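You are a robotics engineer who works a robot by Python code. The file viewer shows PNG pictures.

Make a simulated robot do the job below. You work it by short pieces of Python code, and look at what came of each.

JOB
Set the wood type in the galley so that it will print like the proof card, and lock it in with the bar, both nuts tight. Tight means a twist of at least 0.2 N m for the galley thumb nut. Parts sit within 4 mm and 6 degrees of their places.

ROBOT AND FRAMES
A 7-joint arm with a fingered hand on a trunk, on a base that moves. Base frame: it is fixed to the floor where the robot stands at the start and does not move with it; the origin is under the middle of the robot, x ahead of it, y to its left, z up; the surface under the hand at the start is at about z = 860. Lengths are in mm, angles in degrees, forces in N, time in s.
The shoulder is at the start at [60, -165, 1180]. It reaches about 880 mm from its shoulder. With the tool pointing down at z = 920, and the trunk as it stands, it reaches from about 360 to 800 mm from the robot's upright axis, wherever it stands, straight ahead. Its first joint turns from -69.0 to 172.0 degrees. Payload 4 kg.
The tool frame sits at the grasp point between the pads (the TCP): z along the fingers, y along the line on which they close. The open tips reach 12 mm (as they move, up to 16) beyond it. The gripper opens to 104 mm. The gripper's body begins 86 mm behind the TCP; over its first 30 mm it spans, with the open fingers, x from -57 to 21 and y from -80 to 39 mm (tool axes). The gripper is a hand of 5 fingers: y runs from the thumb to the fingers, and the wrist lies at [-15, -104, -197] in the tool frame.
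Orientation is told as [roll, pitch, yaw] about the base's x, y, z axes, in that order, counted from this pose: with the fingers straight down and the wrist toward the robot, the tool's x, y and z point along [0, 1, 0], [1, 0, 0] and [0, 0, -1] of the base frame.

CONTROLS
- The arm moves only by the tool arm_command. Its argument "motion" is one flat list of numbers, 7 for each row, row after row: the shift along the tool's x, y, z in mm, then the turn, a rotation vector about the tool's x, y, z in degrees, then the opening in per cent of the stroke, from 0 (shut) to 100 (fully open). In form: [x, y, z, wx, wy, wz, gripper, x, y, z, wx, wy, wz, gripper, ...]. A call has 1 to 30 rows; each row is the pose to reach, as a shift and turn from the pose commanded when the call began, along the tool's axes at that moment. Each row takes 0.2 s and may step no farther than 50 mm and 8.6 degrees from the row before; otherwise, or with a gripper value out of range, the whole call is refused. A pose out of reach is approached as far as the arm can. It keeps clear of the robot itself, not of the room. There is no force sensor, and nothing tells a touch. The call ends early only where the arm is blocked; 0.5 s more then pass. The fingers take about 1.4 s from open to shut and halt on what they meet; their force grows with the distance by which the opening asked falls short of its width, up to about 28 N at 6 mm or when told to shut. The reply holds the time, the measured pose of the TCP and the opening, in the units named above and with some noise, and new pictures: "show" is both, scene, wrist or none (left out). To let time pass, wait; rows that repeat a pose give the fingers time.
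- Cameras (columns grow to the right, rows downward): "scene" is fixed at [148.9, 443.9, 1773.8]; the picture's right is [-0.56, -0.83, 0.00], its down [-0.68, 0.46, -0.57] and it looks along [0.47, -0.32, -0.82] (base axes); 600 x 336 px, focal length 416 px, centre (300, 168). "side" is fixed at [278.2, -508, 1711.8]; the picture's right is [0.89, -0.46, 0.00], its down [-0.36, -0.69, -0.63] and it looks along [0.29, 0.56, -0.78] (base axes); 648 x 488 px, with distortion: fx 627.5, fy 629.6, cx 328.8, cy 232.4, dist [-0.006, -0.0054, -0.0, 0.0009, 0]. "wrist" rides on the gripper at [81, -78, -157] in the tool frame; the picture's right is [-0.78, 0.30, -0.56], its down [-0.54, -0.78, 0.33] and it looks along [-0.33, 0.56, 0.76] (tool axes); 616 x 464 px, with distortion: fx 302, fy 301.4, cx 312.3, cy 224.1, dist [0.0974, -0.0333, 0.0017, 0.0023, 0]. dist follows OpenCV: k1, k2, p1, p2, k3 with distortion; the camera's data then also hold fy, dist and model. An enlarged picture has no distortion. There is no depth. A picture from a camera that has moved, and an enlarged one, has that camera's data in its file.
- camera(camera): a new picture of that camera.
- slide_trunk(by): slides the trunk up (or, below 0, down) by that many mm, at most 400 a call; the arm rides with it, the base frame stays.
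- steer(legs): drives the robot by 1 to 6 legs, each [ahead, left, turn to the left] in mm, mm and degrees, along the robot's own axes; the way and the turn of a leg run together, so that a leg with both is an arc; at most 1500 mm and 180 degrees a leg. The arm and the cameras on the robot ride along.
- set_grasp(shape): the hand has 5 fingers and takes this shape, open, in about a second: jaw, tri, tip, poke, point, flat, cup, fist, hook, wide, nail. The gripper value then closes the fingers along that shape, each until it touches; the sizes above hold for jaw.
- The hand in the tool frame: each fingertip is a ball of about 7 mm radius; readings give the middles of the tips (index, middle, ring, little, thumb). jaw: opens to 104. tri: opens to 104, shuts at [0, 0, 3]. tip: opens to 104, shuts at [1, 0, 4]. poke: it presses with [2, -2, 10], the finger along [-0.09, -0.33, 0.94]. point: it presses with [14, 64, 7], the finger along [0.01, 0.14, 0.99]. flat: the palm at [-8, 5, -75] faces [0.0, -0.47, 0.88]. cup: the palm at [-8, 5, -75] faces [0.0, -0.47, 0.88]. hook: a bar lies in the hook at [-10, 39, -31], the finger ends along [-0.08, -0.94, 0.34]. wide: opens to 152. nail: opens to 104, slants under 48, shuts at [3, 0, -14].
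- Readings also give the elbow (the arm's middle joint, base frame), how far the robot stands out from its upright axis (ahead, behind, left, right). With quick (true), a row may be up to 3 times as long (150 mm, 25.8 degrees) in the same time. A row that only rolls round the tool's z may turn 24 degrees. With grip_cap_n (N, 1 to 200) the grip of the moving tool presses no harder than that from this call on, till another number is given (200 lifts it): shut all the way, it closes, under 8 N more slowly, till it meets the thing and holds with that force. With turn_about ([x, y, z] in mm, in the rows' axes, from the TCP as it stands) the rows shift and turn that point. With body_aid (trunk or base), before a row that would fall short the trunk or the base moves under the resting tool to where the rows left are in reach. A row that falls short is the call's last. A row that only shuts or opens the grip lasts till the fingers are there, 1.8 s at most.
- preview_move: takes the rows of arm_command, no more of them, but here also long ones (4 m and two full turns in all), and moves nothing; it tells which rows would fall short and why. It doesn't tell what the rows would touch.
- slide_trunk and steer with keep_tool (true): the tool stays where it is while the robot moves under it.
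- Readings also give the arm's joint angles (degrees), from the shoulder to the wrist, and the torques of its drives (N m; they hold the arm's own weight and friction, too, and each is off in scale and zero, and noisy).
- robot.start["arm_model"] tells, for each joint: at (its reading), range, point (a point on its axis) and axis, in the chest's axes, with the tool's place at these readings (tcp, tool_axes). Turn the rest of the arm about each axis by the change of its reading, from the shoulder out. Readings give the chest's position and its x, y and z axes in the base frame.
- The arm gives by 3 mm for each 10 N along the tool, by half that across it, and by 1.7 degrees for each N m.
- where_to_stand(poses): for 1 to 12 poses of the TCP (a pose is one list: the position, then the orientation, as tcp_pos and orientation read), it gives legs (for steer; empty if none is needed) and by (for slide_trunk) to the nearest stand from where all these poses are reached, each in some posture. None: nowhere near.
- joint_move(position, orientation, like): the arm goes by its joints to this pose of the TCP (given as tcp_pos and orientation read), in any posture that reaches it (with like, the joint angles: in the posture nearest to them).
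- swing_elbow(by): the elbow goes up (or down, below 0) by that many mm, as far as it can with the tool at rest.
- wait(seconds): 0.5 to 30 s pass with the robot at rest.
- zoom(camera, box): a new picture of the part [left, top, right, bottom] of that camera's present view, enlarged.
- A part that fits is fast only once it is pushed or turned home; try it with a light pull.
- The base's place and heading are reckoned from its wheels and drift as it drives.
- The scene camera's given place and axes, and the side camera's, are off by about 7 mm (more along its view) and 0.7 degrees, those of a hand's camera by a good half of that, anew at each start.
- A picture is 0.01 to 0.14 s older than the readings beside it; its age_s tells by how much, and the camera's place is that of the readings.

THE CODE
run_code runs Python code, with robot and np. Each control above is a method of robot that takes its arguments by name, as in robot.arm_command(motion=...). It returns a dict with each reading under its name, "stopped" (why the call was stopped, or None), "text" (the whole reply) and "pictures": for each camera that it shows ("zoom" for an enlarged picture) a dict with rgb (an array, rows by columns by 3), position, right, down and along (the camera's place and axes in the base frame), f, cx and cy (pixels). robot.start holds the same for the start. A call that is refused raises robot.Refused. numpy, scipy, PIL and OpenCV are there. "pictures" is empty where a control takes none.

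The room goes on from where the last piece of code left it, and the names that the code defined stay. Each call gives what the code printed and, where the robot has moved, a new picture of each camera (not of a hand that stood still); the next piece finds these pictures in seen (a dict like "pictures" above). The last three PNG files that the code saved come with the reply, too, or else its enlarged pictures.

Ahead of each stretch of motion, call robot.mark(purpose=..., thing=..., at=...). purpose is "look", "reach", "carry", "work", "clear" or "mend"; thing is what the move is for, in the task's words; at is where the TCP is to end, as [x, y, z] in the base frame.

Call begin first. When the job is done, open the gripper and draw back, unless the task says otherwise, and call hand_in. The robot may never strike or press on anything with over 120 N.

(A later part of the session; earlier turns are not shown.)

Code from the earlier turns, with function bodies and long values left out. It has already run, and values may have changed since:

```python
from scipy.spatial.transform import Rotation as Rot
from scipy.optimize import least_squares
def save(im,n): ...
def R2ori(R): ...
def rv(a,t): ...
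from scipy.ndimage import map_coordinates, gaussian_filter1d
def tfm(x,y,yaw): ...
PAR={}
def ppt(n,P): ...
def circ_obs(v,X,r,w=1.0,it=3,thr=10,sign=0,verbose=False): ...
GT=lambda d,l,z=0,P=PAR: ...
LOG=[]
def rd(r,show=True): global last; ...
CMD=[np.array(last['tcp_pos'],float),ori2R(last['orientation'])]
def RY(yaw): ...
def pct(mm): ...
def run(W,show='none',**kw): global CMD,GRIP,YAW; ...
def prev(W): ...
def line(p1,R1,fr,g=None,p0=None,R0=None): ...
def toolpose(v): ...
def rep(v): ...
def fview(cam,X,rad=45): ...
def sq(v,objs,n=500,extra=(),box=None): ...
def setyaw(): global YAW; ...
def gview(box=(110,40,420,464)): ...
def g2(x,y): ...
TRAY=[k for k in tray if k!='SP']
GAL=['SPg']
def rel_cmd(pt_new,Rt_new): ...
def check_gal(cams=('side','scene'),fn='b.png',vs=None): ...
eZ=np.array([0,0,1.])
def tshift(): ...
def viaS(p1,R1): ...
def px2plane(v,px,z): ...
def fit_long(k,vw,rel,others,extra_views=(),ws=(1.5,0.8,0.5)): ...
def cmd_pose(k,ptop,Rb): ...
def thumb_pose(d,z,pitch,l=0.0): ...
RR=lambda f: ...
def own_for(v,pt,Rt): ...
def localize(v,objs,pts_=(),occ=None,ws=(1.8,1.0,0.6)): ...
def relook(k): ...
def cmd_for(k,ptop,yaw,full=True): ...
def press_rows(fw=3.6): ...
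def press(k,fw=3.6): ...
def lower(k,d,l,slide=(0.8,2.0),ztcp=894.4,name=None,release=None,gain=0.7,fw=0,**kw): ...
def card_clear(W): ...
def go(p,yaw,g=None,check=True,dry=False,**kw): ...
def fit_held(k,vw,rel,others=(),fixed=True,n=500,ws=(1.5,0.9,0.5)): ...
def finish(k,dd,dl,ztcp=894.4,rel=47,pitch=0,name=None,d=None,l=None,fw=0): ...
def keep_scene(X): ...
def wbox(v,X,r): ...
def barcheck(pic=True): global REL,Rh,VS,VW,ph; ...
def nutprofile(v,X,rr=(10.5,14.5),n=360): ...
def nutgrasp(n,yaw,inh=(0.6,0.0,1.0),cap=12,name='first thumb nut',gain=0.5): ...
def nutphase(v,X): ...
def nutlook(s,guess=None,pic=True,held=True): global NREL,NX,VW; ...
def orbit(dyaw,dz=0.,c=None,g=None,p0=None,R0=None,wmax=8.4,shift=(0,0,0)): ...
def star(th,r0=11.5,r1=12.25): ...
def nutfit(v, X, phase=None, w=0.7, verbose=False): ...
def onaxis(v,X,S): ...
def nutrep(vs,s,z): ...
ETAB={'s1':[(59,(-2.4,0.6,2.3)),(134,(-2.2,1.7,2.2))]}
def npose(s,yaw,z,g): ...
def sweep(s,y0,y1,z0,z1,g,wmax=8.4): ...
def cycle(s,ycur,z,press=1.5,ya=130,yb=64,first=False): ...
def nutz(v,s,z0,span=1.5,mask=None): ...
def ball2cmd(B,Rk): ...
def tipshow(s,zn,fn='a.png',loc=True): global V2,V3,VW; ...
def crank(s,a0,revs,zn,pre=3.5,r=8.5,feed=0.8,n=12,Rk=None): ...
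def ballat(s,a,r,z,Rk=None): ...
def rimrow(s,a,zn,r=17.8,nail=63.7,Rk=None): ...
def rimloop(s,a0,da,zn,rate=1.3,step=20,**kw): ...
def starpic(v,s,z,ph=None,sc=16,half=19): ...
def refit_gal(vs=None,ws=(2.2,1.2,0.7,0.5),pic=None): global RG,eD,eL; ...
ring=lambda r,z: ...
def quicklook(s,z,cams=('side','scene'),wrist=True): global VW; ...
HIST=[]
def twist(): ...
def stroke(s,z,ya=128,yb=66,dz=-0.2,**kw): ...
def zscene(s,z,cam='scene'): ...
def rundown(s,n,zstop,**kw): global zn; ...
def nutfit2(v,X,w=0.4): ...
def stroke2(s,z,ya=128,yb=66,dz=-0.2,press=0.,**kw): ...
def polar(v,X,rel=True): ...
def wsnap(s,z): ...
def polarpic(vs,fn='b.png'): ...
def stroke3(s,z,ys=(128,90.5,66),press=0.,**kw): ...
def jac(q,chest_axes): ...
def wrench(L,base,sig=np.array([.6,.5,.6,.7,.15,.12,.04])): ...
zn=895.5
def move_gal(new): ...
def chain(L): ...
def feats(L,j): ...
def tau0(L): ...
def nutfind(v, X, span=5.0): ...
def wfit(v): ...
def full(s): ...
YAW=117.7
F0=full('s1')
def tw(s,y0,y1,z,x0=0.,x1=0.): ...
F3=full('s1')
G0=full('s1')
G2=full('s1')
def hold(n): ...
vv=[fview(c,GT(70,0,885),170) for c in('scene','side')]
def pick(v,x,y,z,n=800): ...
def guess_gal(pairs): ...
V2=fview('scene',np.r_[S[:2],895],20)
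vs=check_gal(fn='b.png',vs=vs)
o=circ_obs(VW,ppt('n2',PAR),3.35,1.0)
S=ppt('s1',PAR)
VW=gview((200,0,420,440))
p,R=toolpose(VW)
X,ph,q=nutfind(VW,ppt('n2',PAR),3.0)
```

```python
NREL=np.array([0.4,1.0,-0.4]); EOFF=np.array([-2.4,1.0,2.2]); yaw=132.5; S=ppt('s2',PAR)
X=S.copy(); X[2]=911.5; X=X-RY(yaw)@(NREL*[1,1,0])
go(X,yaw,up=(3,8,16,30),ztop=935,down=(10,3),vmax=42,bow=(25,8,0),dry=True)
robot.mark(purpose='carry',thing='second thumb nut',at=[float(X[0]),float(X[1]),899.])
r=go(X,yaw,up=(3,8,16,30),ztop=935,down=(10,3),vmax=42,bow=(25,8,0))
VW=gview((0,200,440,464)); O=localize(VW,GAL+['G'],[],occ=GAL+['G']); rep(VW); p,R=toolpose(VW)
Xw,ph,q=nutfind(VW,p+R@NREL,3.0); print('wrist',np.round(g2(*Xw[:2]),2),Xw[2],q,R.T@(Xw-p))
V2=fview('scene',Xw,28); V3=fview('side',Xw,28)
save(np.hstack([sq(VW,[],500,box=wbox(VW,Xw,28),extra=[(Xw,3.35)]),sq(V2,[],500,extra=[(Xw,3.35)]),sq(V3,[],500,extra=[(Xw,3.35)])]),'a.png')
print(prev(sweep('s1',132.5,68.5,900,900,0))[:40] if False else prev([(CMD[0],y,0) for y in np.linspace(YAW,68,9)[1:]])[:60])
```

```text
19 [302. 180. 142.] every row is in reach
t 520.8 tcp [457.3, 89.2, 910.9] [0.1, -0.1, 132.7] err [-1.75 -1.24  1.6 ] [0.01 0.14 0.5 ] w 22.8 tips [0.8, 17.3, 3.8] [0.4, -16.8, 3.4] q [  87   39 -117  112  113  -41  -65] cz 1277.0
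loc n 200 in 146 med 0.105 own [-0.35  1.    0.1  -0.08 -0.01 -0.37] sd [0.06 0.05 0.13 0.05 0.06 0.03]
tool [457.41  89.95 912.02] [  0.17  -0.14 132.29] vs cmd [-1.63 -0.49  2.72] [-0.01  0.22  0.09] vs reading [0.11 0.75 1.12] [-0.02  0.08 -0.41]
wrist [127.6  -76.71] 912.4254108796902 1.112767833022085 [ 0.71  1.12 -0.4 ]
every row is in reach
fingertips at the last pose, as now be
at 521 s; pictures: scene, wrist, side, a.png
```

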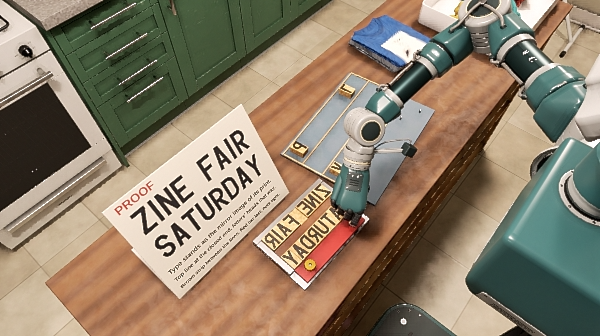

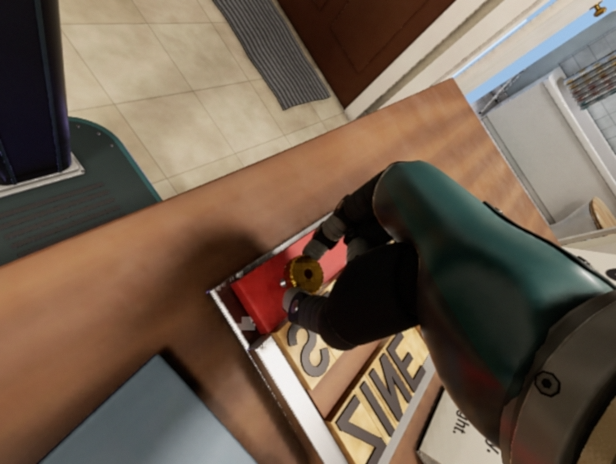

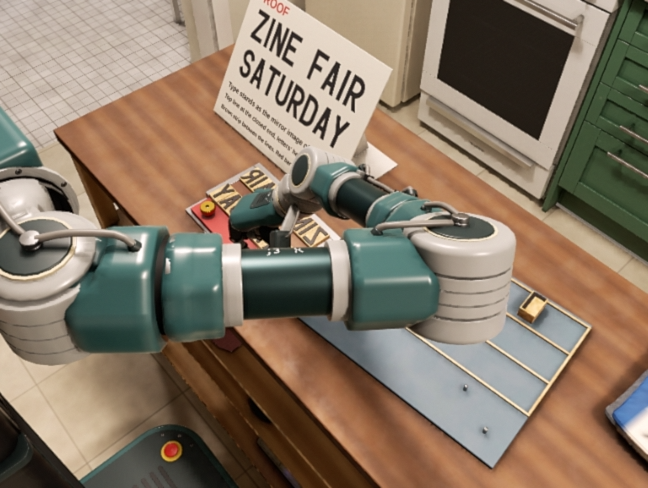

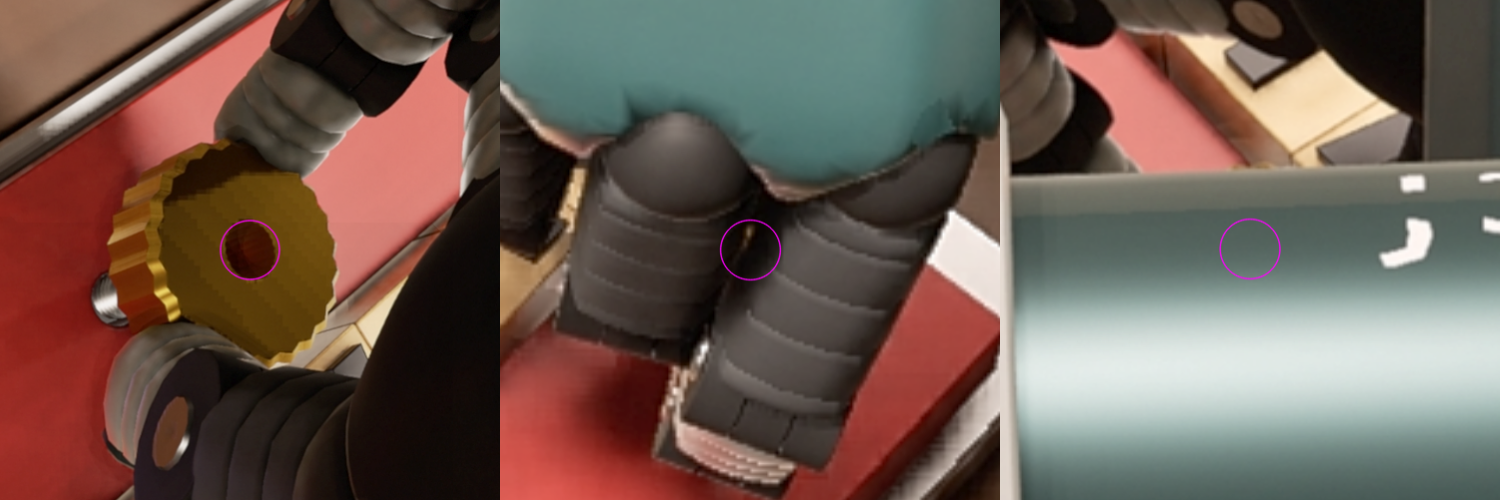

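```python
def nut6(v,X,ph):
    p,R=toolpose(v); th=np.radians(np.arange(0,360,1.5)); U=np.stack([np.cos(th),np.sin(th),0*th],1); ok=np.abs(U@R[:,0])>0.5; th=th[ok]; U=U[ok]
    o=np.arange(-0.45,0.451,0.03); rr=star(th-np.radians(ph)); C=np.log(v.sample(X+(rr[:,None]+o)[:,:,None]*U[:,None,:])+12)
    G=np.linalg.norm(gaussian_filter1d(C,2.5,axis=1,order=1),axis=2); i=G.argmax(1); good=(i>1)&(i<len(o)-2)&(G.max(1)>0.006)
    Pw=X+(rr+o[i])[good,None]*U[good]; pc,_=v.pose(); D=Pw-pc
    def res(z):
        Rn=Rot.from_rotvec(np.radians([z[3],z[4],0])).as_matrix(); c=X+z[:3]; n=Rn[:,2]; Y=(pc+D*(((c-pc)@n)/(D@n))[:,None]-c)@Rn
        return np.hypot(Y[:,0],Y[:,1])-star(np.arctan2(Y[:,1],Y[:,0])-np.radians(ph+z[5]))
    s=least_squares(res,np.zeros(6),loss='cauchy',f_scale=0.06); c=X+s.x[:3]
    print('n',good.sum(),'med',np.median(np.abs(s.fun)).round(3),'z',c[2].round(2),'dl',np.round(g2(*c[:2]),2),'in tool',R.T@(c-p),'tilt',s.x[3:5]); return c
for v in (F0,F3,G0,G2):
    X_,ph_,q_=nutfind(v,np.r_[v.X[:2],895.7],2.); nut6(v,X_,ph_)
c=nut6(VW,Xw,ph)
```

```text
n 160 med 0.045 z 896.83 dl [129.99  82.55] in tool [ 1.03 -0.83 -2.6 ] tilt [-0.24  0.3 ]
n 160 med 0.044 z 896.65 dl [130.35  82.81] in tool [-0.34 -0.94 -2.53] tilt [0.07 0.3 ]
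n 160 med 0.054 z 897.34 dl [130.15  81.37] in tool [ 0.78  1.12 -3.06] tilt [0.49 1.1 ]
n 160 med 0.056 z 897.51 dl [130.71  82.16] in tool [-1.62  0.57 -3.26] tilt [0.23 1.01]
n 160 med 0.035 z 913.09 dl [127.71 -77.16] in tool [ 1.03  0.78 -1.06] tilt [-1.39  0.34]
at 521 s; pictures: none, as the robot has not moved
```

```python
NREL=np.array([0.55,1.05,0.0]); p,R=toolpose(VW); pt=np.r_[S[:2],898.8]-R@NREL+[0,0.15,0]
Rt=RY(R2ori(R)[2]); p1,R1=rel_cmd(pt,Rt); print(p1-CMD[0])
robot.mark(purpose='carry',thing='second thumb nut',at=[float(a) for a in pt])
r=run(line(p1,R1,[(.8,.12),(1,.28),(1,.48),(1,.7),(1,.9),1,1])); setyaw()
def look2(s,z):
    global VW
    S=ppt(s,PAR); VW=gview((0,200,440,464)); localize(VW,GAL+['G'],[],occ=GAL+['G']); rep(VW); p,R=toolpose(VW)
    X,ph,q=nutfind(VW,np.r_[S[:2],z],3.0); zz,miss=onaxis(VW,X,S); print('nut z',round(zz,2),'miss',round(miss,2),'phase',round(ph,1),'q',round(q,2),'in tool',R.T@(np.r_[S[:2],zz]-p),'wrench',wrench(LOG[-1],tau0(LOG[-1]))[0].round(2))
    save(sq(VW,[],600,box=wbox(VW,X,28),extra=[(X,3.35)]),'a.png'); return zz
look2('s2',899.5)
```

```text
[ -0.62   1.7  -13.23]
t 522.3 tcp [454.9, 91.6, 898.3] [0.0, -0.1, 132.6] err [-3.53 -0.54  2.23] [0.06 0.29 0.4 ] w 22.5 tips [1.4, 17.1, 2.9] [0.9, -17.8, 3.5] q [  85   38 -118  110  112  -40  -65] cz 1278.4
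loc n 176 in 130 med 0.11 own [ 0.81  2.5  -1.29 -0.09 -0.2  -0.07] sd [0.06 0.08 0.18 0.07 0.08 0.03]
tool [456.73  93.41 897.68] [  0.07   0.09 132.56] vs cmd [-1.69  1.27  1.61] [-0.12  0.21  0.36] vs reading [ 1.83  1.81 -0.62] [-0.18 -0.08 -0.04]
nut z 899.71 miss -0.41 phase 0.4 q 1.1 in tool [ 1.8  -0.4  -2.03] wrench [-1.42  2.26 -2.   -0.01  0.    0.  ]
at 522 s; pictures: scene, wrist, side, a.png
```

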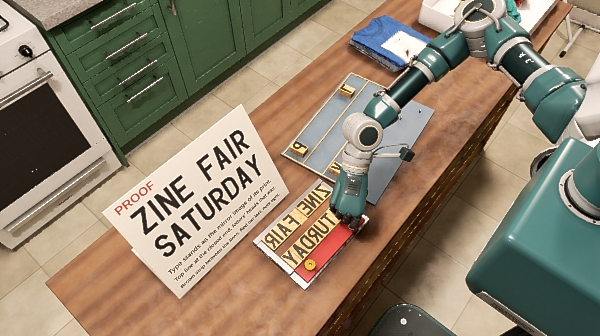

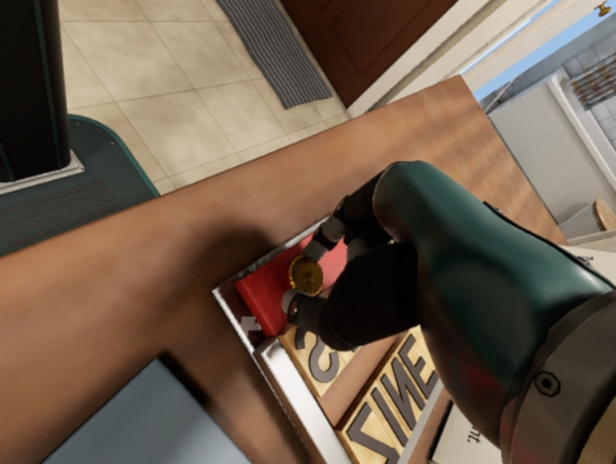

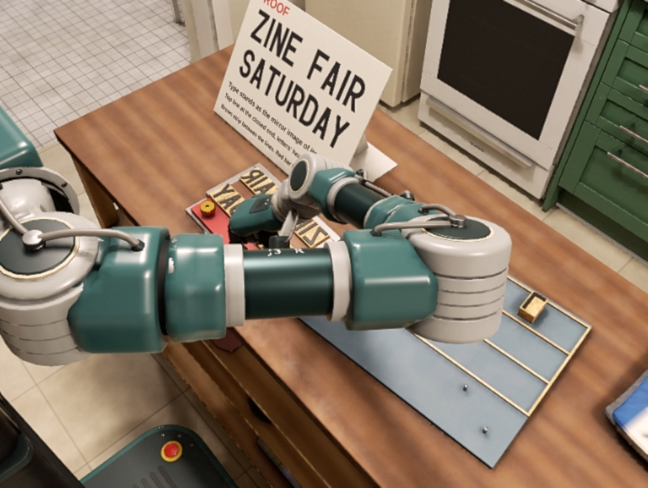

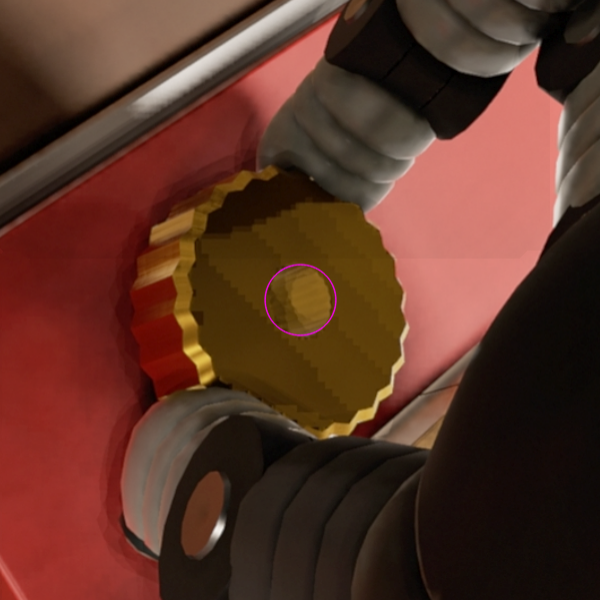

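```python
NREL=np.array([0.8,0.6,0.]); robot.mark(purpose='work',thing='second thumb nut',at=[float(S[0]),float(S[1]),899.])
W=orbit(-63,-0.8); r=run(W); YAW-=63; setyaw()
zz=look2('s2',899.4); print(zscene('s2',899.4),zscene('s2',899.4,'side'))
save(np.hstack([sq(fview(c,np.r_[S[:2],895],40),[],500) for c in('scene','side')]),'b.png')
```

```text
t 524.4 tcp [454.9, 91.2, 898.2] [0.0, 0.1, 69.4] err [-3.06 -0.    2.93] [0.1  0.15 0.2 ] w 21.7 tips [0.5, 17.1, 3.5] [1.4, -17.0, 3.2] q [  65   48 -103  130   31  -48   45] cz 1280.5
loc n 45 in 36 med 0.037 own [ 0.31  0.4  -2.08  0.14  0.07 -0.05] sd [0.12 0.09 0.18 0.15 0.18 0.1 ]
tool [455.92  90.99 898.46] [ 0.1  -0.1  69.42] vs cmd [-2.05 -0.21  3.19] [0.33 0.17 0.22] vs reading [ 1.02 -0.21  0.26] [0.23 0.02 0.02]
nut z 899.28 miss 0.21 phase 13.7 q 1.13 in tool [ 0.54  0.77 -0.81] wrench [-0.15  1.21 -3.08  0.01  0.01 -0.01]
(array([899.36,   0.08]), np.float64(3.29), np.float64(0.04)) None
at 524 s; pictures: scene, wrist, side, a.png, b.png
```

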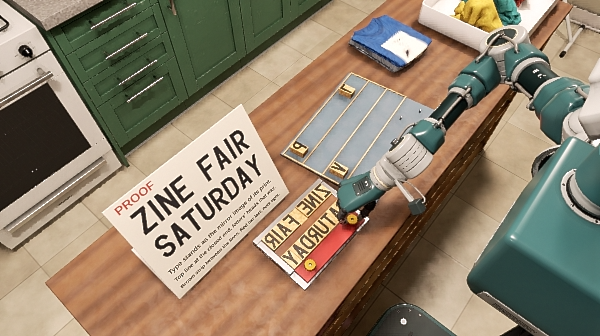

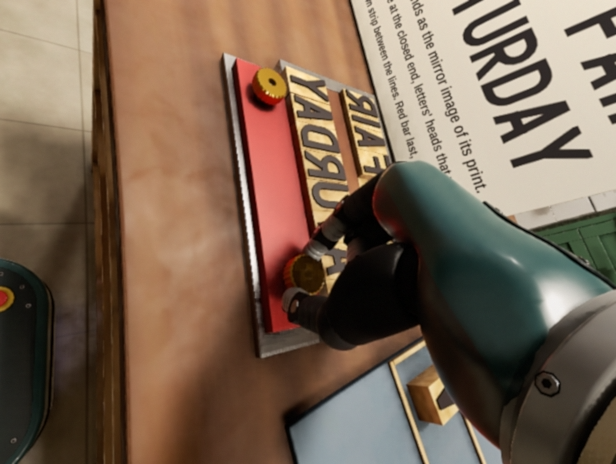

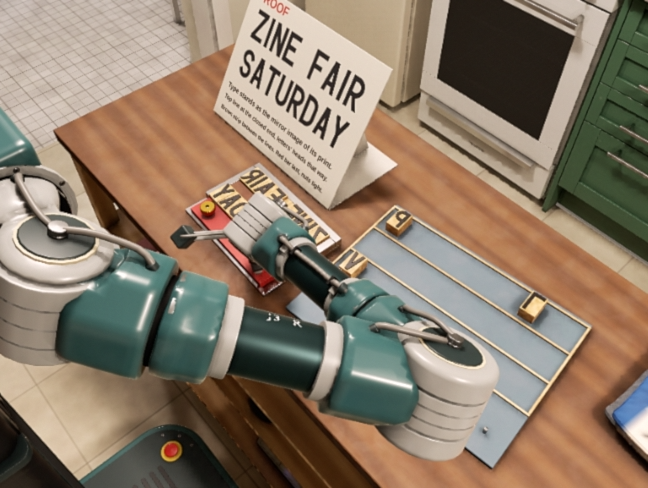

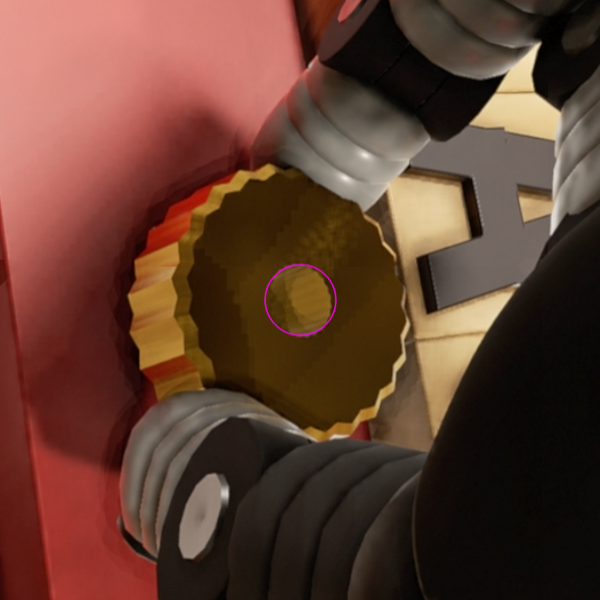

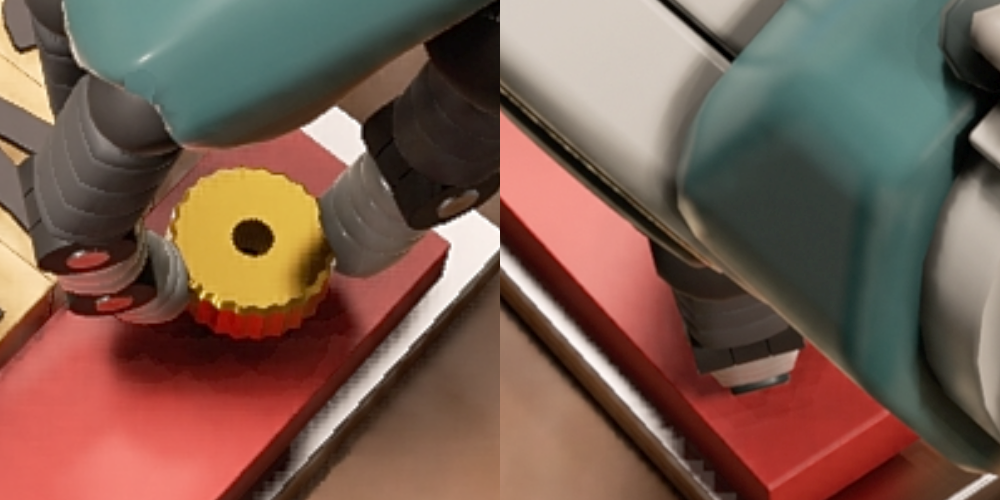

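```python
NC=np.array([0.5,-0.2,0.]); ETAB['s2']=[(69,(-2.1,-0.1,2.1)),(132,(-2.0,0.1,2.3))]; OP=pct(31.5)
STEP=np.cumsum([2.6,8.4,8.4,8.4,8.4,8.4,8.4,7.4,2.6])
def flow(s,z,yb=69.,press=0.,**kw):
    ya=yb+STEP[-1]
    W=[npose(s,yb-0.3,z,OP)]+[npose(s,yb+a,z,OP) for a in STEP[:-1]]+[npose(s,ya-0.4,z,pct(27)),npose(s,ya,z,0),npose(s,ya-0.6,z-0.5*press,0)]
    W+=[npose(s,ya-a,z-press-0.17*a/63,0) for a in STEP]
    r=run(W,**kw); setyaw(); return r
def rundown2(s,n,zstop,press=0.,**kw):
    global zn
    for i in range(n):
        r=flow(s,zn+0.5,press=press,**(kw if i==0 else {})); q=zscene(s,zn-0.17); w=wrench(LOG[-1],tau0(LOG[-1]))[0]; print('   ',q,w.round(2)[[0,1,2,5]]); HIST.append((s,r['t'],q))
        good=q is not None and q[2]<0.16 and abs(q[1]-3.35)<0.17
        zn=0.5*(zn-0.17)+0.5*q[0][0] if good else zn-0.17
        if good and abs(q[0][1])>0.6: print('moved'); break
        if zn<zstop: break
zn=899.35; robot.mark(purpose='work',thing='second thumb nut',at=[float(S[0]),float(S[1]),898.])
rundown2('s2',3,896,press=1.0,grip_cap_n=14)
save(sq(fview('scene',np.r_[S[:2],893],60),['Sg','A2g','Tg'],700),'a.png')
```

```text
t 529.7 tcp [455.3, 92.7, 898.7] [0.1, 0.0, 68.7] err [-3.02  0.69  2.12] [ 0.04  0.09 -0.  ] w 19.7 tips [1.2, 15.6, 3.4] [1.2, -17.3, 2.6] q [  66   48 -104  130   30  -48   46] cz 1280.6
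    (array([899.21,   0.03]), np.float64(3.28), np.float64(0.04)) [ 0.2   1.41 -3.22 -0.07]
t 534.3 tcp [455.9, 92.6, 897.8] [0.2, -0.1, 68.7] err [-2.42  0.59  1.37] [0.17 0.15 0.  ] w 20.4 tips [1.3, 14.8, 4.4] [0.0, -19.1, 3.8] q [  65   48 -102  130   31  -49   45] cz 1280.3
    (array([899.  ,   0.05]), np.float64(3.3), np.float64(0.05)) [-0.87 -1.37  0.1   0.03]
t 538.9 tcp [455.6, 93.2, 898.2] [0.2, -0.4, 68.8] err [-2.72  1.19  1.96] [0.45 0.04 0.1 ] w 19.4 tips [0.5, 15.1, 3.7] [1.5, -18.6, 2.8] q [  66   48 -104  130   30  -48   46] cz 1278.5
    (array([898.92,   0.03]), np.float64(3.29), np.float64(0.05)) [-1.74 -2.9   3.47  0.02]
at 539 s; pictures: scene, wrist, side, a.png
```

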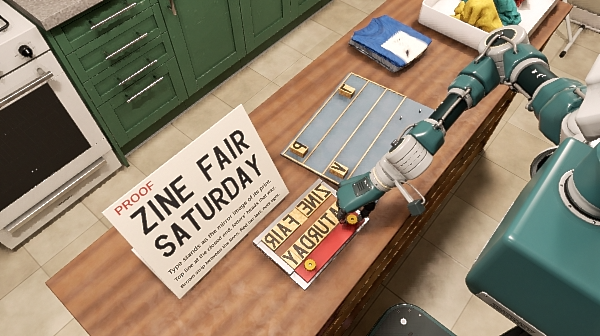

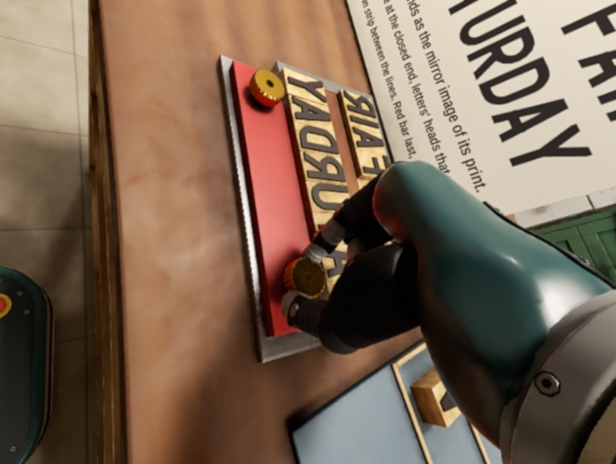

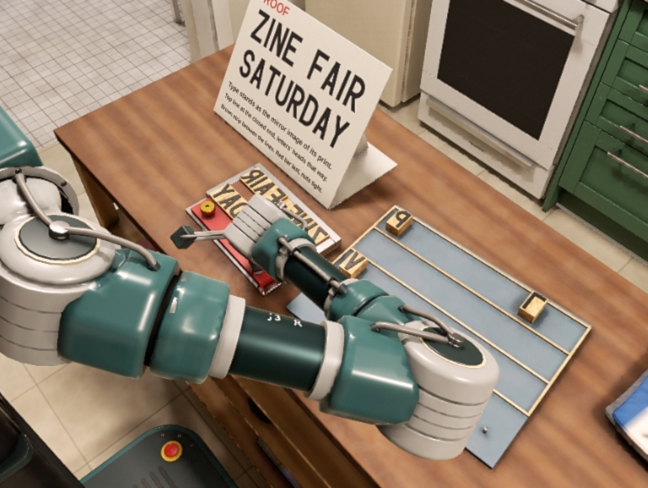

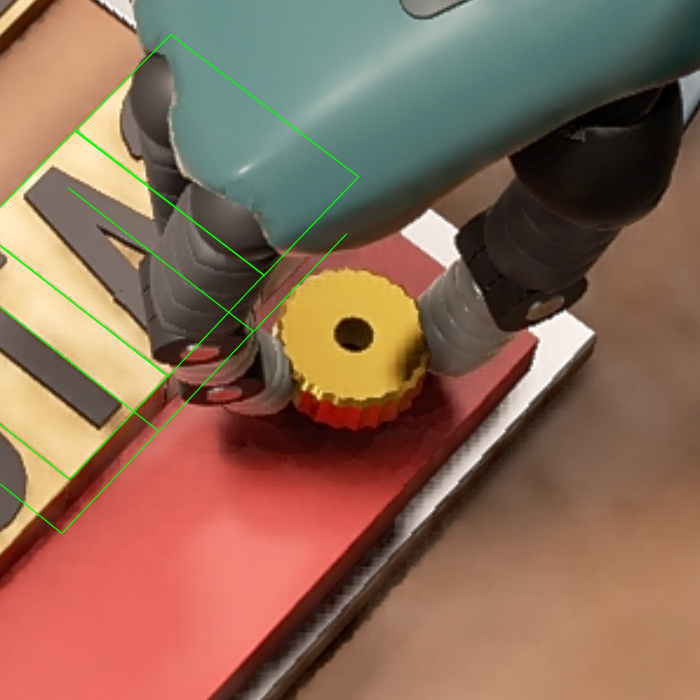

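```python
ETAB['s2']=[(69,(-2.0,0.6,2.1)),(132,(-2.0,0.3,2.3))]
robot.mark(purpose='work',thing='second thumb nut',at=[float(S[0]),float(S[1]),897.5])
rundown2('s2',9,896.1)
save(sq(fview('scene',np.r_[S[:2],893],60),['Sg','A2g','Tg'],700),'a.png')
```

```text
t 543.6 tcp [455.6, 92.7, 898.8] [0.1, -0.3, 68.9] err [-2.62  1.39  1.69] [ 0.32 -0.02  0.2 ] w 19.0 tips [0.5, 15.1, 3.7] [0.0, -19.2, 3.1] q [  64   48 -102  130   30  -49   45] cz 1281.6
    (array([898.74,   0.04]), np.float64(3.29), np.float64(0.06)) [ 0.99 -2.38 -0.29 -0.02]
t 548.3 tcp [455.0, 91.3, 898.1] [-0.1, -0.2, 68.9] err [-3.22 -0.01  1.14] [ 0.15 -0.17  0.2 ] w 18.2 tips [0.8, 15.7, 3.7] [0.3, -19.4, 3.3] q [  65   48 -103  130   30  -49   46] cz 1280.4
    (array([898.51,   0.02]), np.float64(3.31), np.float64(0.04)) [-1.1  -2.3   0.99  0.04]
t 552.9 tcp [453.6, 91.9, 898.3] [0.4, -0.2, 68.7] err [-4.62  0.59  1.54] [0.33 0.3  0.  ] w 23.0 tips [2.2, 16.3, 4.0] [-0.4, -18.1, 1.7] q [  65   49 -102  130   31  -49   45] cz 1277.0
    (array([898.49,   0.04]), np.float64(3.31), np.float64(0.06)) [ 2.33 -3.16  1.2  -0.05]
t 557.5 tcp [454.1, 92.2, 898.1] [0.4, -0.4, 68.6] err [-4.12  0.89  1.44] [ 0.52  0.23 -0.1 ] w 23.3 tips [2.6, 16.0, 2.5] [-1.1, -19.7, 2.4] q [  64   48 -103  130   30  -48   46] cz 1279.0
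    (array([898.31,   0.04]), np.float64(3.32), np.float64(0.07)) [-3.25 -1.14  3.31  0.01]
t 562.0 tcp [454.2, 94.0, 898.0] [0.1, -0.2, 69.0] err [-4.02  2.69  1.49] [0.22 0.02 0.3 ] w 18.7 tips [0.4, 14.7, 4.7] [-0.4, -19.1, 3.7] q [  66   48 -104  130   30  -48   46] cz 1277.6
    (array([898.16,   0.04]), np.float64(3.31), np.float64(0.06)) [-0.28 -2.23  0.09  0.01]
t 566.4 tcp [455.5, 90.9, 896.7] [0.1, -0.3, 68.9] err [-2.72 -0.41  0.33] [ 0.32 -0.02  0.2 ] w 22.7 tips [1.3, 15.9, 3.9] [0.0, -18.3, 1.6] q [  64   48 -102  130   30  -48   45] cz 1281.4
    (array([897.94,  -0.  ]), np.float64(3.29), np.float64(0.04)) [-2.33 -1.83  3.84 -0.04]
t 571.1 tcp [455.2, 91.4, 896.8] [0.0, 0.0, 68.9] err [-3.02  0.09  0.62] [0.  0.  0.2] w 22.6 tips [0.7, 15.7, 2.9] [-0.4, -18.6, 2.5] q [  65   48 -103  130   30  -49   46] cz 1280.4
    (array([897.84,   0.03]), np.float64(3.29), np.float64(0.04)) [-0.62  0.94  1.65  0.01]
t 575.8 tcp [455.3, 92.9, 896.9] [0.2, -0.2, 68.9] err [-2.92  1.59  0.86] [0.26 0.11 0.2 ] w 20.6 tips [0.4, 14.8, 4.2] [-1.2, -19.7, 1.6] q [  65   48 -102  130   30  -49   45] cz 1279.8
    (array([897.69,   0.  ]), np.float64(3.31), np.float64(0.03)) [-1.32 -1.96 -0.11  0.01]
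t 580.6 tcp [455.1, 92.5, 896.6] [-0.2, -0.1, 68.9] err [-3.12  1.19  0.7 ] [ 0.02 -0.22  0.2 ] w 19.7 tips [1.2, 14.4, 3.9] [0.0, -18.8, 3.0] q [  65   48 -103  130   30  -49   46] cz 1281.1
    (array([897.52,  -0.01]), np.float64(3.3), np.float64(0.05)) [-1.98 -1.93  2.54  0.04]
at 581 s; pictures: scene, wrist, side, a.png
```

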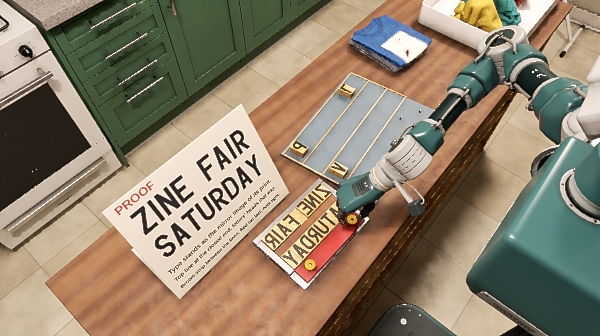

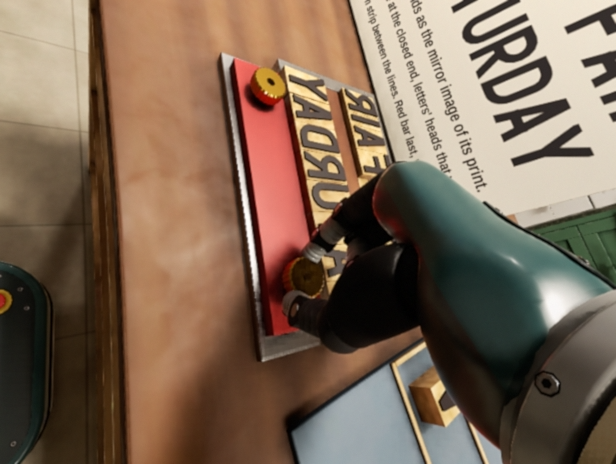

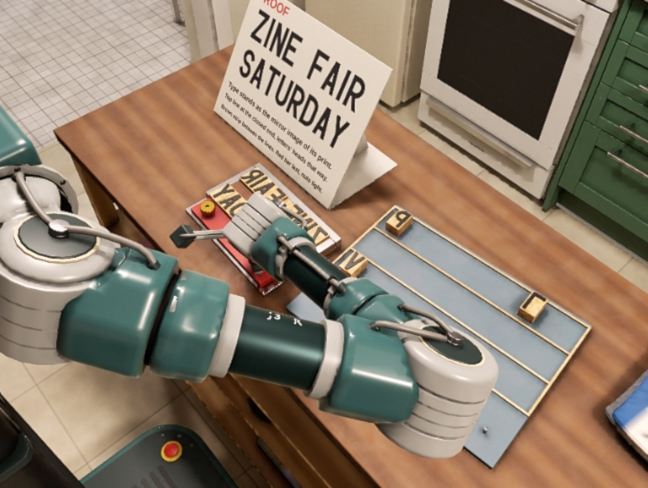

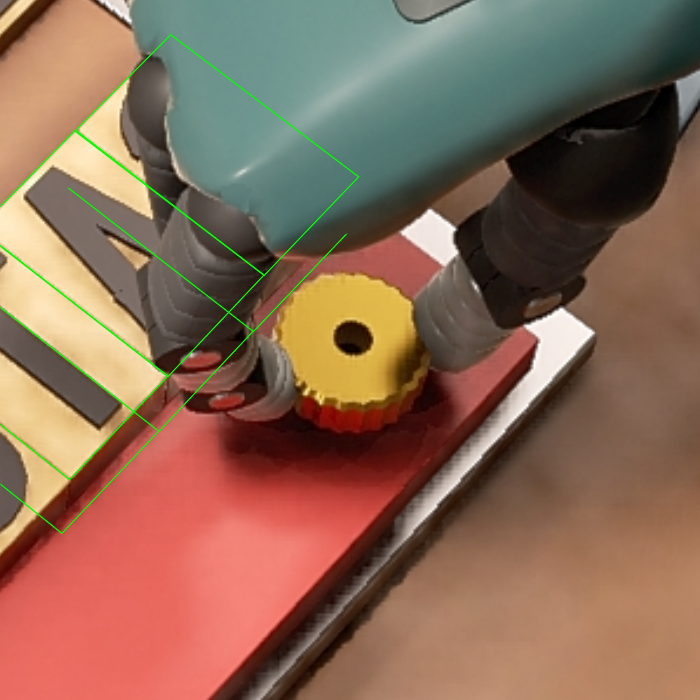

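```python
robot.mark(purpose='work',thing='second thumb nut',at=[float(S[0]),float(S[1]),896.3])
rundown2('s2',11,895.98)
save(sq(fview('scene',np.r_[S[:2],893],60),['Sg','A2g','Tg'],700),'a.png')
```

```text
t 585.3 tcp [456.2, 91.8, 897.1] [0.1, -0.4, 68.5] err [-2.02  0.49  1.36] [ 0.41 -0.05 -0.2 ] w 19.3 tips [-0.1, 16.2, 3.3] [0.0, -18.8, 3.0] q [  64   49 -102  130   30  -48   46] cz 1279.3
    (array([897.37,   0.01]), np.float64(3.29), np.float64(0.04)) [ 1.15 -2.04 -0.88 -0.  ]
t 590.0 tcp [456.5, 91.8, 897.0] [0.1, -0.2, 68.8] err [-1.72  0.49  1.42] [0.22 0.02 0.1 ] w 21.0 tips [-0.1, 16.2, 3.3] [1.0, -19.2, 2.3] q [  65   48 -103  130   30  -48   46] cz 1283.0
    (array([897.19,   0.01]), np.float64(3.3), np.float64(0.06)) [-1.56 -1.33  0.89 -0.05]
t 594.5 tcp [453.4, 91.5, 896.6] [0.5, -0.4, 68.7] err [-4.82  0.19  1.18] [0.55 0.32 0.  ] w 17.3 tips [-0.1, 16.2, 3.3] [-1.2, -17.7, 3.0] q [  64   49 -102  130   30  -48   45] cz 1282.7
    (array([896.94,   0.01]), np.float64(3.3), np.float64(0.04)) [-0.1  -2.63 -0.03 -0.08]
t 599.2 tcp [454.9, 92.0, 896.2] [0.3, -0.2, 69.0] err [-3.32  0.69  0.99] [0.29 0.21 0.3 ] w 21.1 tips [1.3, 16.7, 3.2] [-0.7, -17.5, 2.4] q [  65   48 -103  130   30  -48   45] cz 1280.2
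    (array([896.86,   0.01]), np.float64(3.3), np.float64(0.05)) [ 0.21  1.46 -0.55  0.01]
t 604.1 tcp [454.6, 92.4, 896.0] [0.0, 0.1, 68.7] err [-3.62  1.09  0.94] [-0.09  0.04 -0.  ] w 20.1 tips [-0.3, 15.9, 4.1] [-1.0, -18.8, 3.1] q [  64   48 -102  130   30  -49   45] cz 1280.4
    (array([896.68,  -0.01]), np.float64(3.29), np.float64(0.06)) [-1.14 -1.71  3.31  0.07]
t 608.7 tcp [455.2, 91.7, 897.7] [0.2, -0.2, 68.8] err [-3.02  0.39  2.8 ] [0.26 0.11 0.1 ] w 18.1 tips [-0.2, 14.6, 3.6] [0.7, -19.3, 3.3] q [  65   48 -103  130   30  -48   46] cz 1280.8
    (array([896.44,   0.  ]), np.float64(3.3), np.float64(0.05)) [ 0.77 -2.66  1.43  0.01]
t 613.2 tcp [455.3, 92.1, 895.9] [0.2, -0.1, 68.9] err [-2.92  0.79  1.2 ] [0.17 0.15 0.2 ] w 19.9 tips [0.3, 16.4, 4.0] [0.7, -19.3, 3.3] q [  64   48 -102  129   30  -48   45] cz 1281.9
    (array([896.37,  -0.  ]), np.float64(3.28), np.float64(0.04)) [ 0.05 -2.04  1.01 -0.03]
t 617.8 tcp [456.0, 94.3, 896.4] [0.3, -0.3, 68.6] err [-2.22  2.99  1.83] [ 0.39  0.17 -0.1 ] w 21.4 tips [-0.2, 14.1, 3.8] [-0.4, -20.7, 2.8] q [  65   48 -103  130   30  -48   46] cz 1278.4
    (array([896.16,   0.02]), np.float64(3.3), np.float64(0.04)) [ 1.16 -1.4  -1.38 -0.04]
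t 622.4 tcp [455.6, 94.0, 896.5] [0.3, -0.3, 68.9] err [-2.62  2.69  2.11] [0.39 0.17 0.2 ] w 20.8 tips [-0.2, 14.1, 3.8] [0.3, -19.4, 2.8] q [  64   48 -102  129   30  -48   45] cz 1281.2
    (array([896.01,   0.01]), np.float64(3.29), np.float64(0.04)) [ 0.25 -1.97 -1.75  0.03]
t 626.8 tcp [455.5, 91.1, 894.5] [0.4, -0.2, 68.8] err [-2.72 -0.21  0.27] [0.33 0.3  0.1 ] w 22.7 tips [1.1, 16.6, 3.3] [0.5, -19.0, 2.3] q [  64   48 -103  129   30  -48   45] cz 1281.3
    (array([895.84,   0.03]), np.float64(3.32), np.float64(0.03)) [-1.81 -2.14  3.42 -0.03]
at 627 s; pictures: scene, wrist, side, a.png
```

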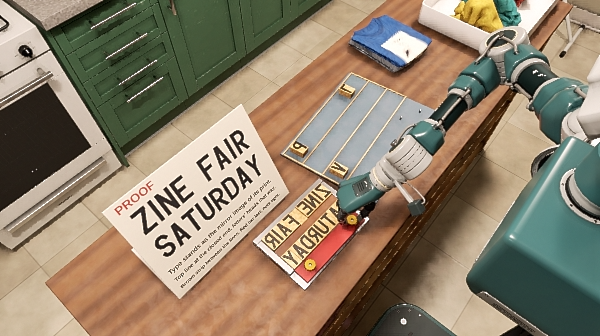

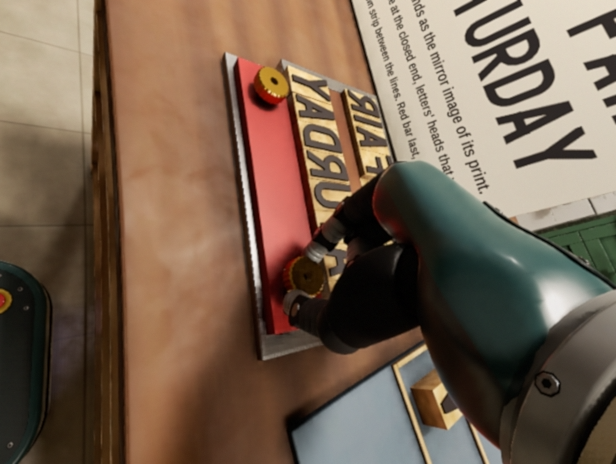

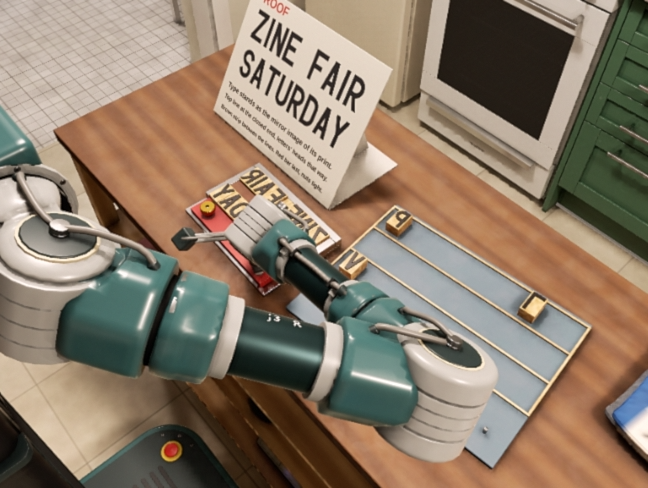

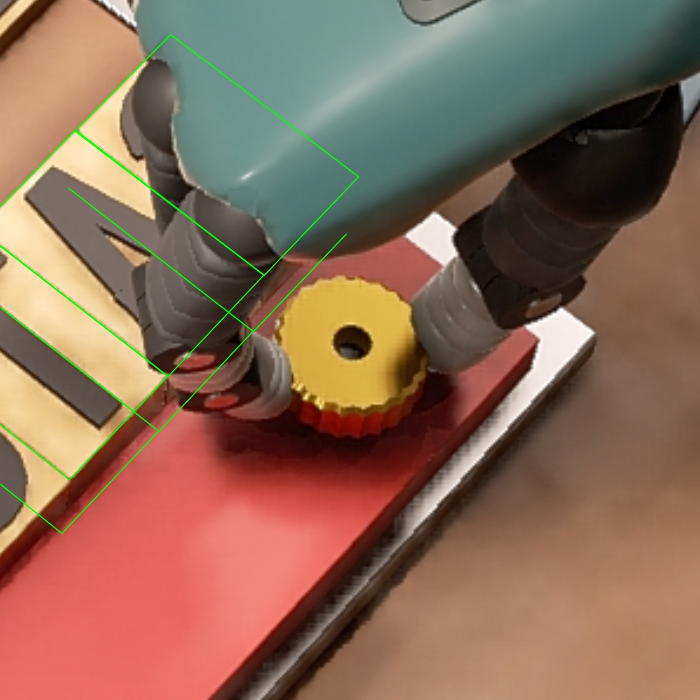

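```python
def snap():
    v=gview((255,238,359,316)); wfit(v); v.im=sq(v,[],420,box=(258,228,356,326)); v.w=wrench(LOG[-1],tau0(LOG[-1]))[0]; print('      wrench',v.w.round(2)[[0,1,2,5]]); return v
def seat_stroke(s,z,g,ys=(132,109.5,87,69),**kw):
    yb=YAW+0.3; n=int(np.ceil((ys[0]-yb-5.2)/8.4)); a=np.r_[2.6,2.6+(ys[0]-yb-5.2)*np.arange(1,n+1)/n]
    W=[npose(s,yb-0.3,z,OP)]+[npose(s,yb+x,z,OP) for x in a]+[npose(s,ys[0]-0.4,z,pct(27)),npose(s,ys[0],z,g),npose(s,ys[0]-0.1,z,g)]
    run(W,**kw); setyaw(); out=[snap()]
    for a,b in zip(ys[:-1],ys[1:]):
        run(sweep(s,a,b,z,z,g)); setyaw(); out.append(snap())
        lag=(out[-1].ph[0]-out[-1].yaw-(out[-2].ph[0]-out[-2].yaw)+4)%15-4; print('      lag',round(lag,1))
        if lag>3.5: return out,True
    return out,False
robot.mark(purpose='work',thing='second thumb nut',at=[float(S[0]),float(S[1]),895.5])
Q,stuck=seat_stroke('s2',895.6,pct(14)); print(stuck,zscene('s2',895.6))
save(np.hstack([v.im for v in Q]),'a.png')
```

```text
t 630.5 tcp [455.5, 93.5, 894.3] [0.0, -0.3, 132.0] err [-2.42  1.41  1.  ] [0.22 0.2  0.4 ] w 23.0 tips [1.1, 16.6, 3.3] [-0.1, -18.7, 3.1] q [  83   39 -115  110  110  -41  -64] cz 1279.2
   yaw 132.0 nut in tool [ 1.08 -0.05  0.  ] phase 14.1 q 1.06 rel 2.1
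      wrench [ 0.93 -0.04  0.39 -0.06]
t 632.0 tcp [456.5, 92.9, 895.1] [0.1, -0.1, 109.7] err [-1.58  1.05  1.73] [0.06 0.13 0.5 ] w 22.8 tips [1.1, 16.6, 3.3] [-0.1, -18.7, 3.1] q [  88   41 -124  118   88  -25  -26] cz 1280.5
   yaw 109.8 nut in tool [ 1.13 -0.72  0.  ] phase 8.3 q 1.12 rel 3.6
      wrench [-0.4   0.49  3.24  0.06]
      lag 1.5
t 633.0 tcp [455.1, 92.4, 896.6] [0.1, 0.1, 86.8] err [-3.09  0.84  3.16] [-0.09  0.11  0.1 ] w 22.5 tips [1.1, 16.6, 3.3] [-1.2, -18.1, 2.8] q [  76   47 -113  125   48  -35   22] cz 1280.3
   yaw 86.9 nut in tool [ 0.67 -0.59  0.  ] phase 2.5 q 1.12 rel 5.6
      wrench [-0.8  -1.26  4.48 -0.03]
      lag 2.0
t 634.0 tcp [455.3, 91.2, 895.5] [0.4, -0.1, 69.1] err [-2.92 -0.11  2.  ] [0.24 0.34 0.4 ] w 22.5 tips [1.1, 16.6, 3.3] [-0.3, -19.0, 1.9] q [  65   48 -103  130   30  -48   45] cz 1280.3
   yaw 69.1 nut in tool [ 1.28 -0.35  0.01] phase 11.7 q 1.11 rel 2.6
      wrench [-1.87 -2.35  7.29  0.04]
      lag -3.0
False (array([895.67,  -0.01]), np.float64(3.31), np.float64(0.04))
at 634 s; pictures: scene, wrist, side, a.png
```

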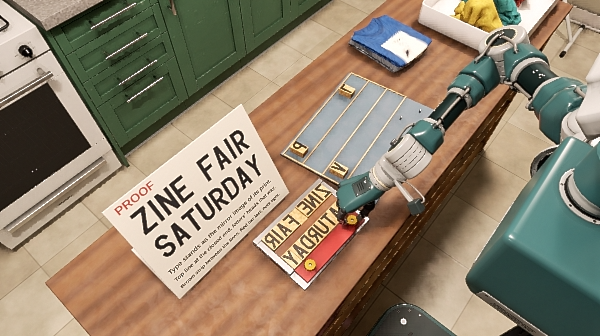

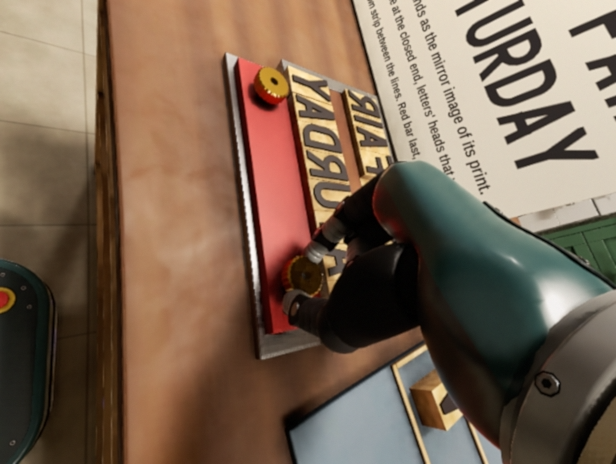

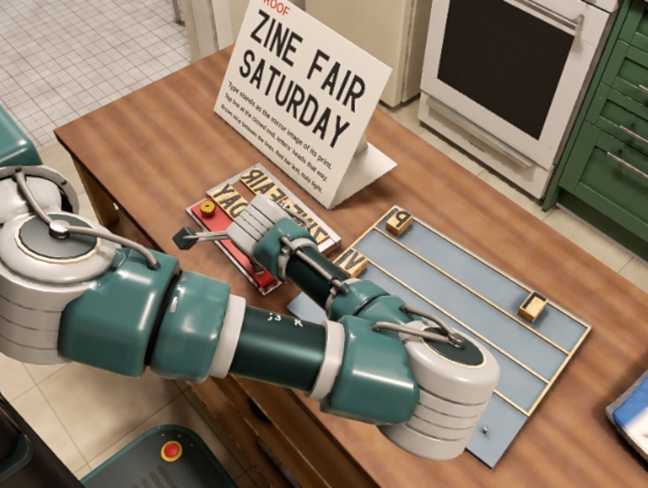

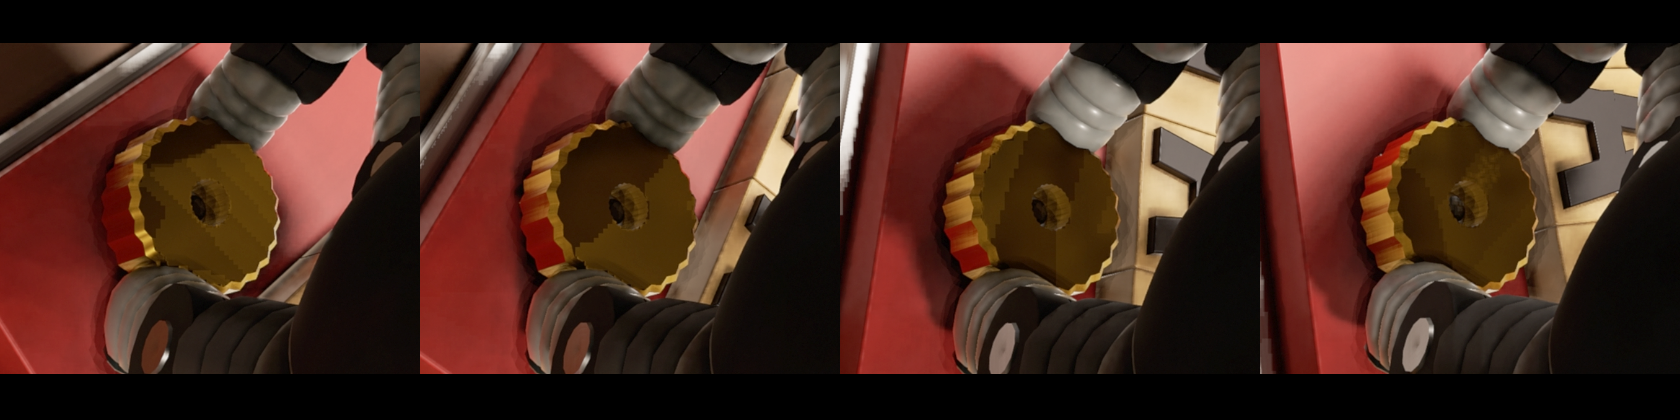

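```python
robot.mark(purpose='work',thing='second thumb nut',at=[float(S[0]),float(S[1]),895.3])
Q,stuck=seat_stroke('s2',895.3,pct(14)); print(stuck,zscene('s2',895.5))
save(np.hstack([v.im for v in Q]),'a.png')
```

```text
t 636.8 tcp [455.8, 93.2, 895.4] [0.1, -0.3, 131.8] err [-2.12  1.11  2.4 ] [0.16 0.27 0.2 ] w 24.3 tips [0.2, 15.1, 2.7] [0.2, -19.0, 3.1] q [  83   38 -115  110  110  -41  -64] cz 1278.7
   yaw 131.9 nut in tool [ 1.57 -0.95 -0.  ] phase 11.4 q 1.1 rel 14.5
      wrench [-0.76  1.85 -0.82 -0.04]
t 638.0 tcp [455.6, 93.0, 894.9] [0.2, -0.2, 109.5] err [-2.48  1.15  1.83] [0.12 0.25 0.3 ] w 22.2 tips [0.8, 15.6, 3.2] [-2.1, -18.7, 1.9] q [  88   41 -124  118   88  -25  -26] cz 1280.0
   yaw 109.6 nut in tool [ 0.74 -1.39 -0.  ] phase 11.4 q 1.12 rel 6.8
      wrench [-1.49  1.49 -0.09  0.01]
      lag 7.3
True (array([893.61,   1.06]), np.float64(2.35), np.float64(0.18))
at 638 s; pictures: scene, wrist, side, a.png
```

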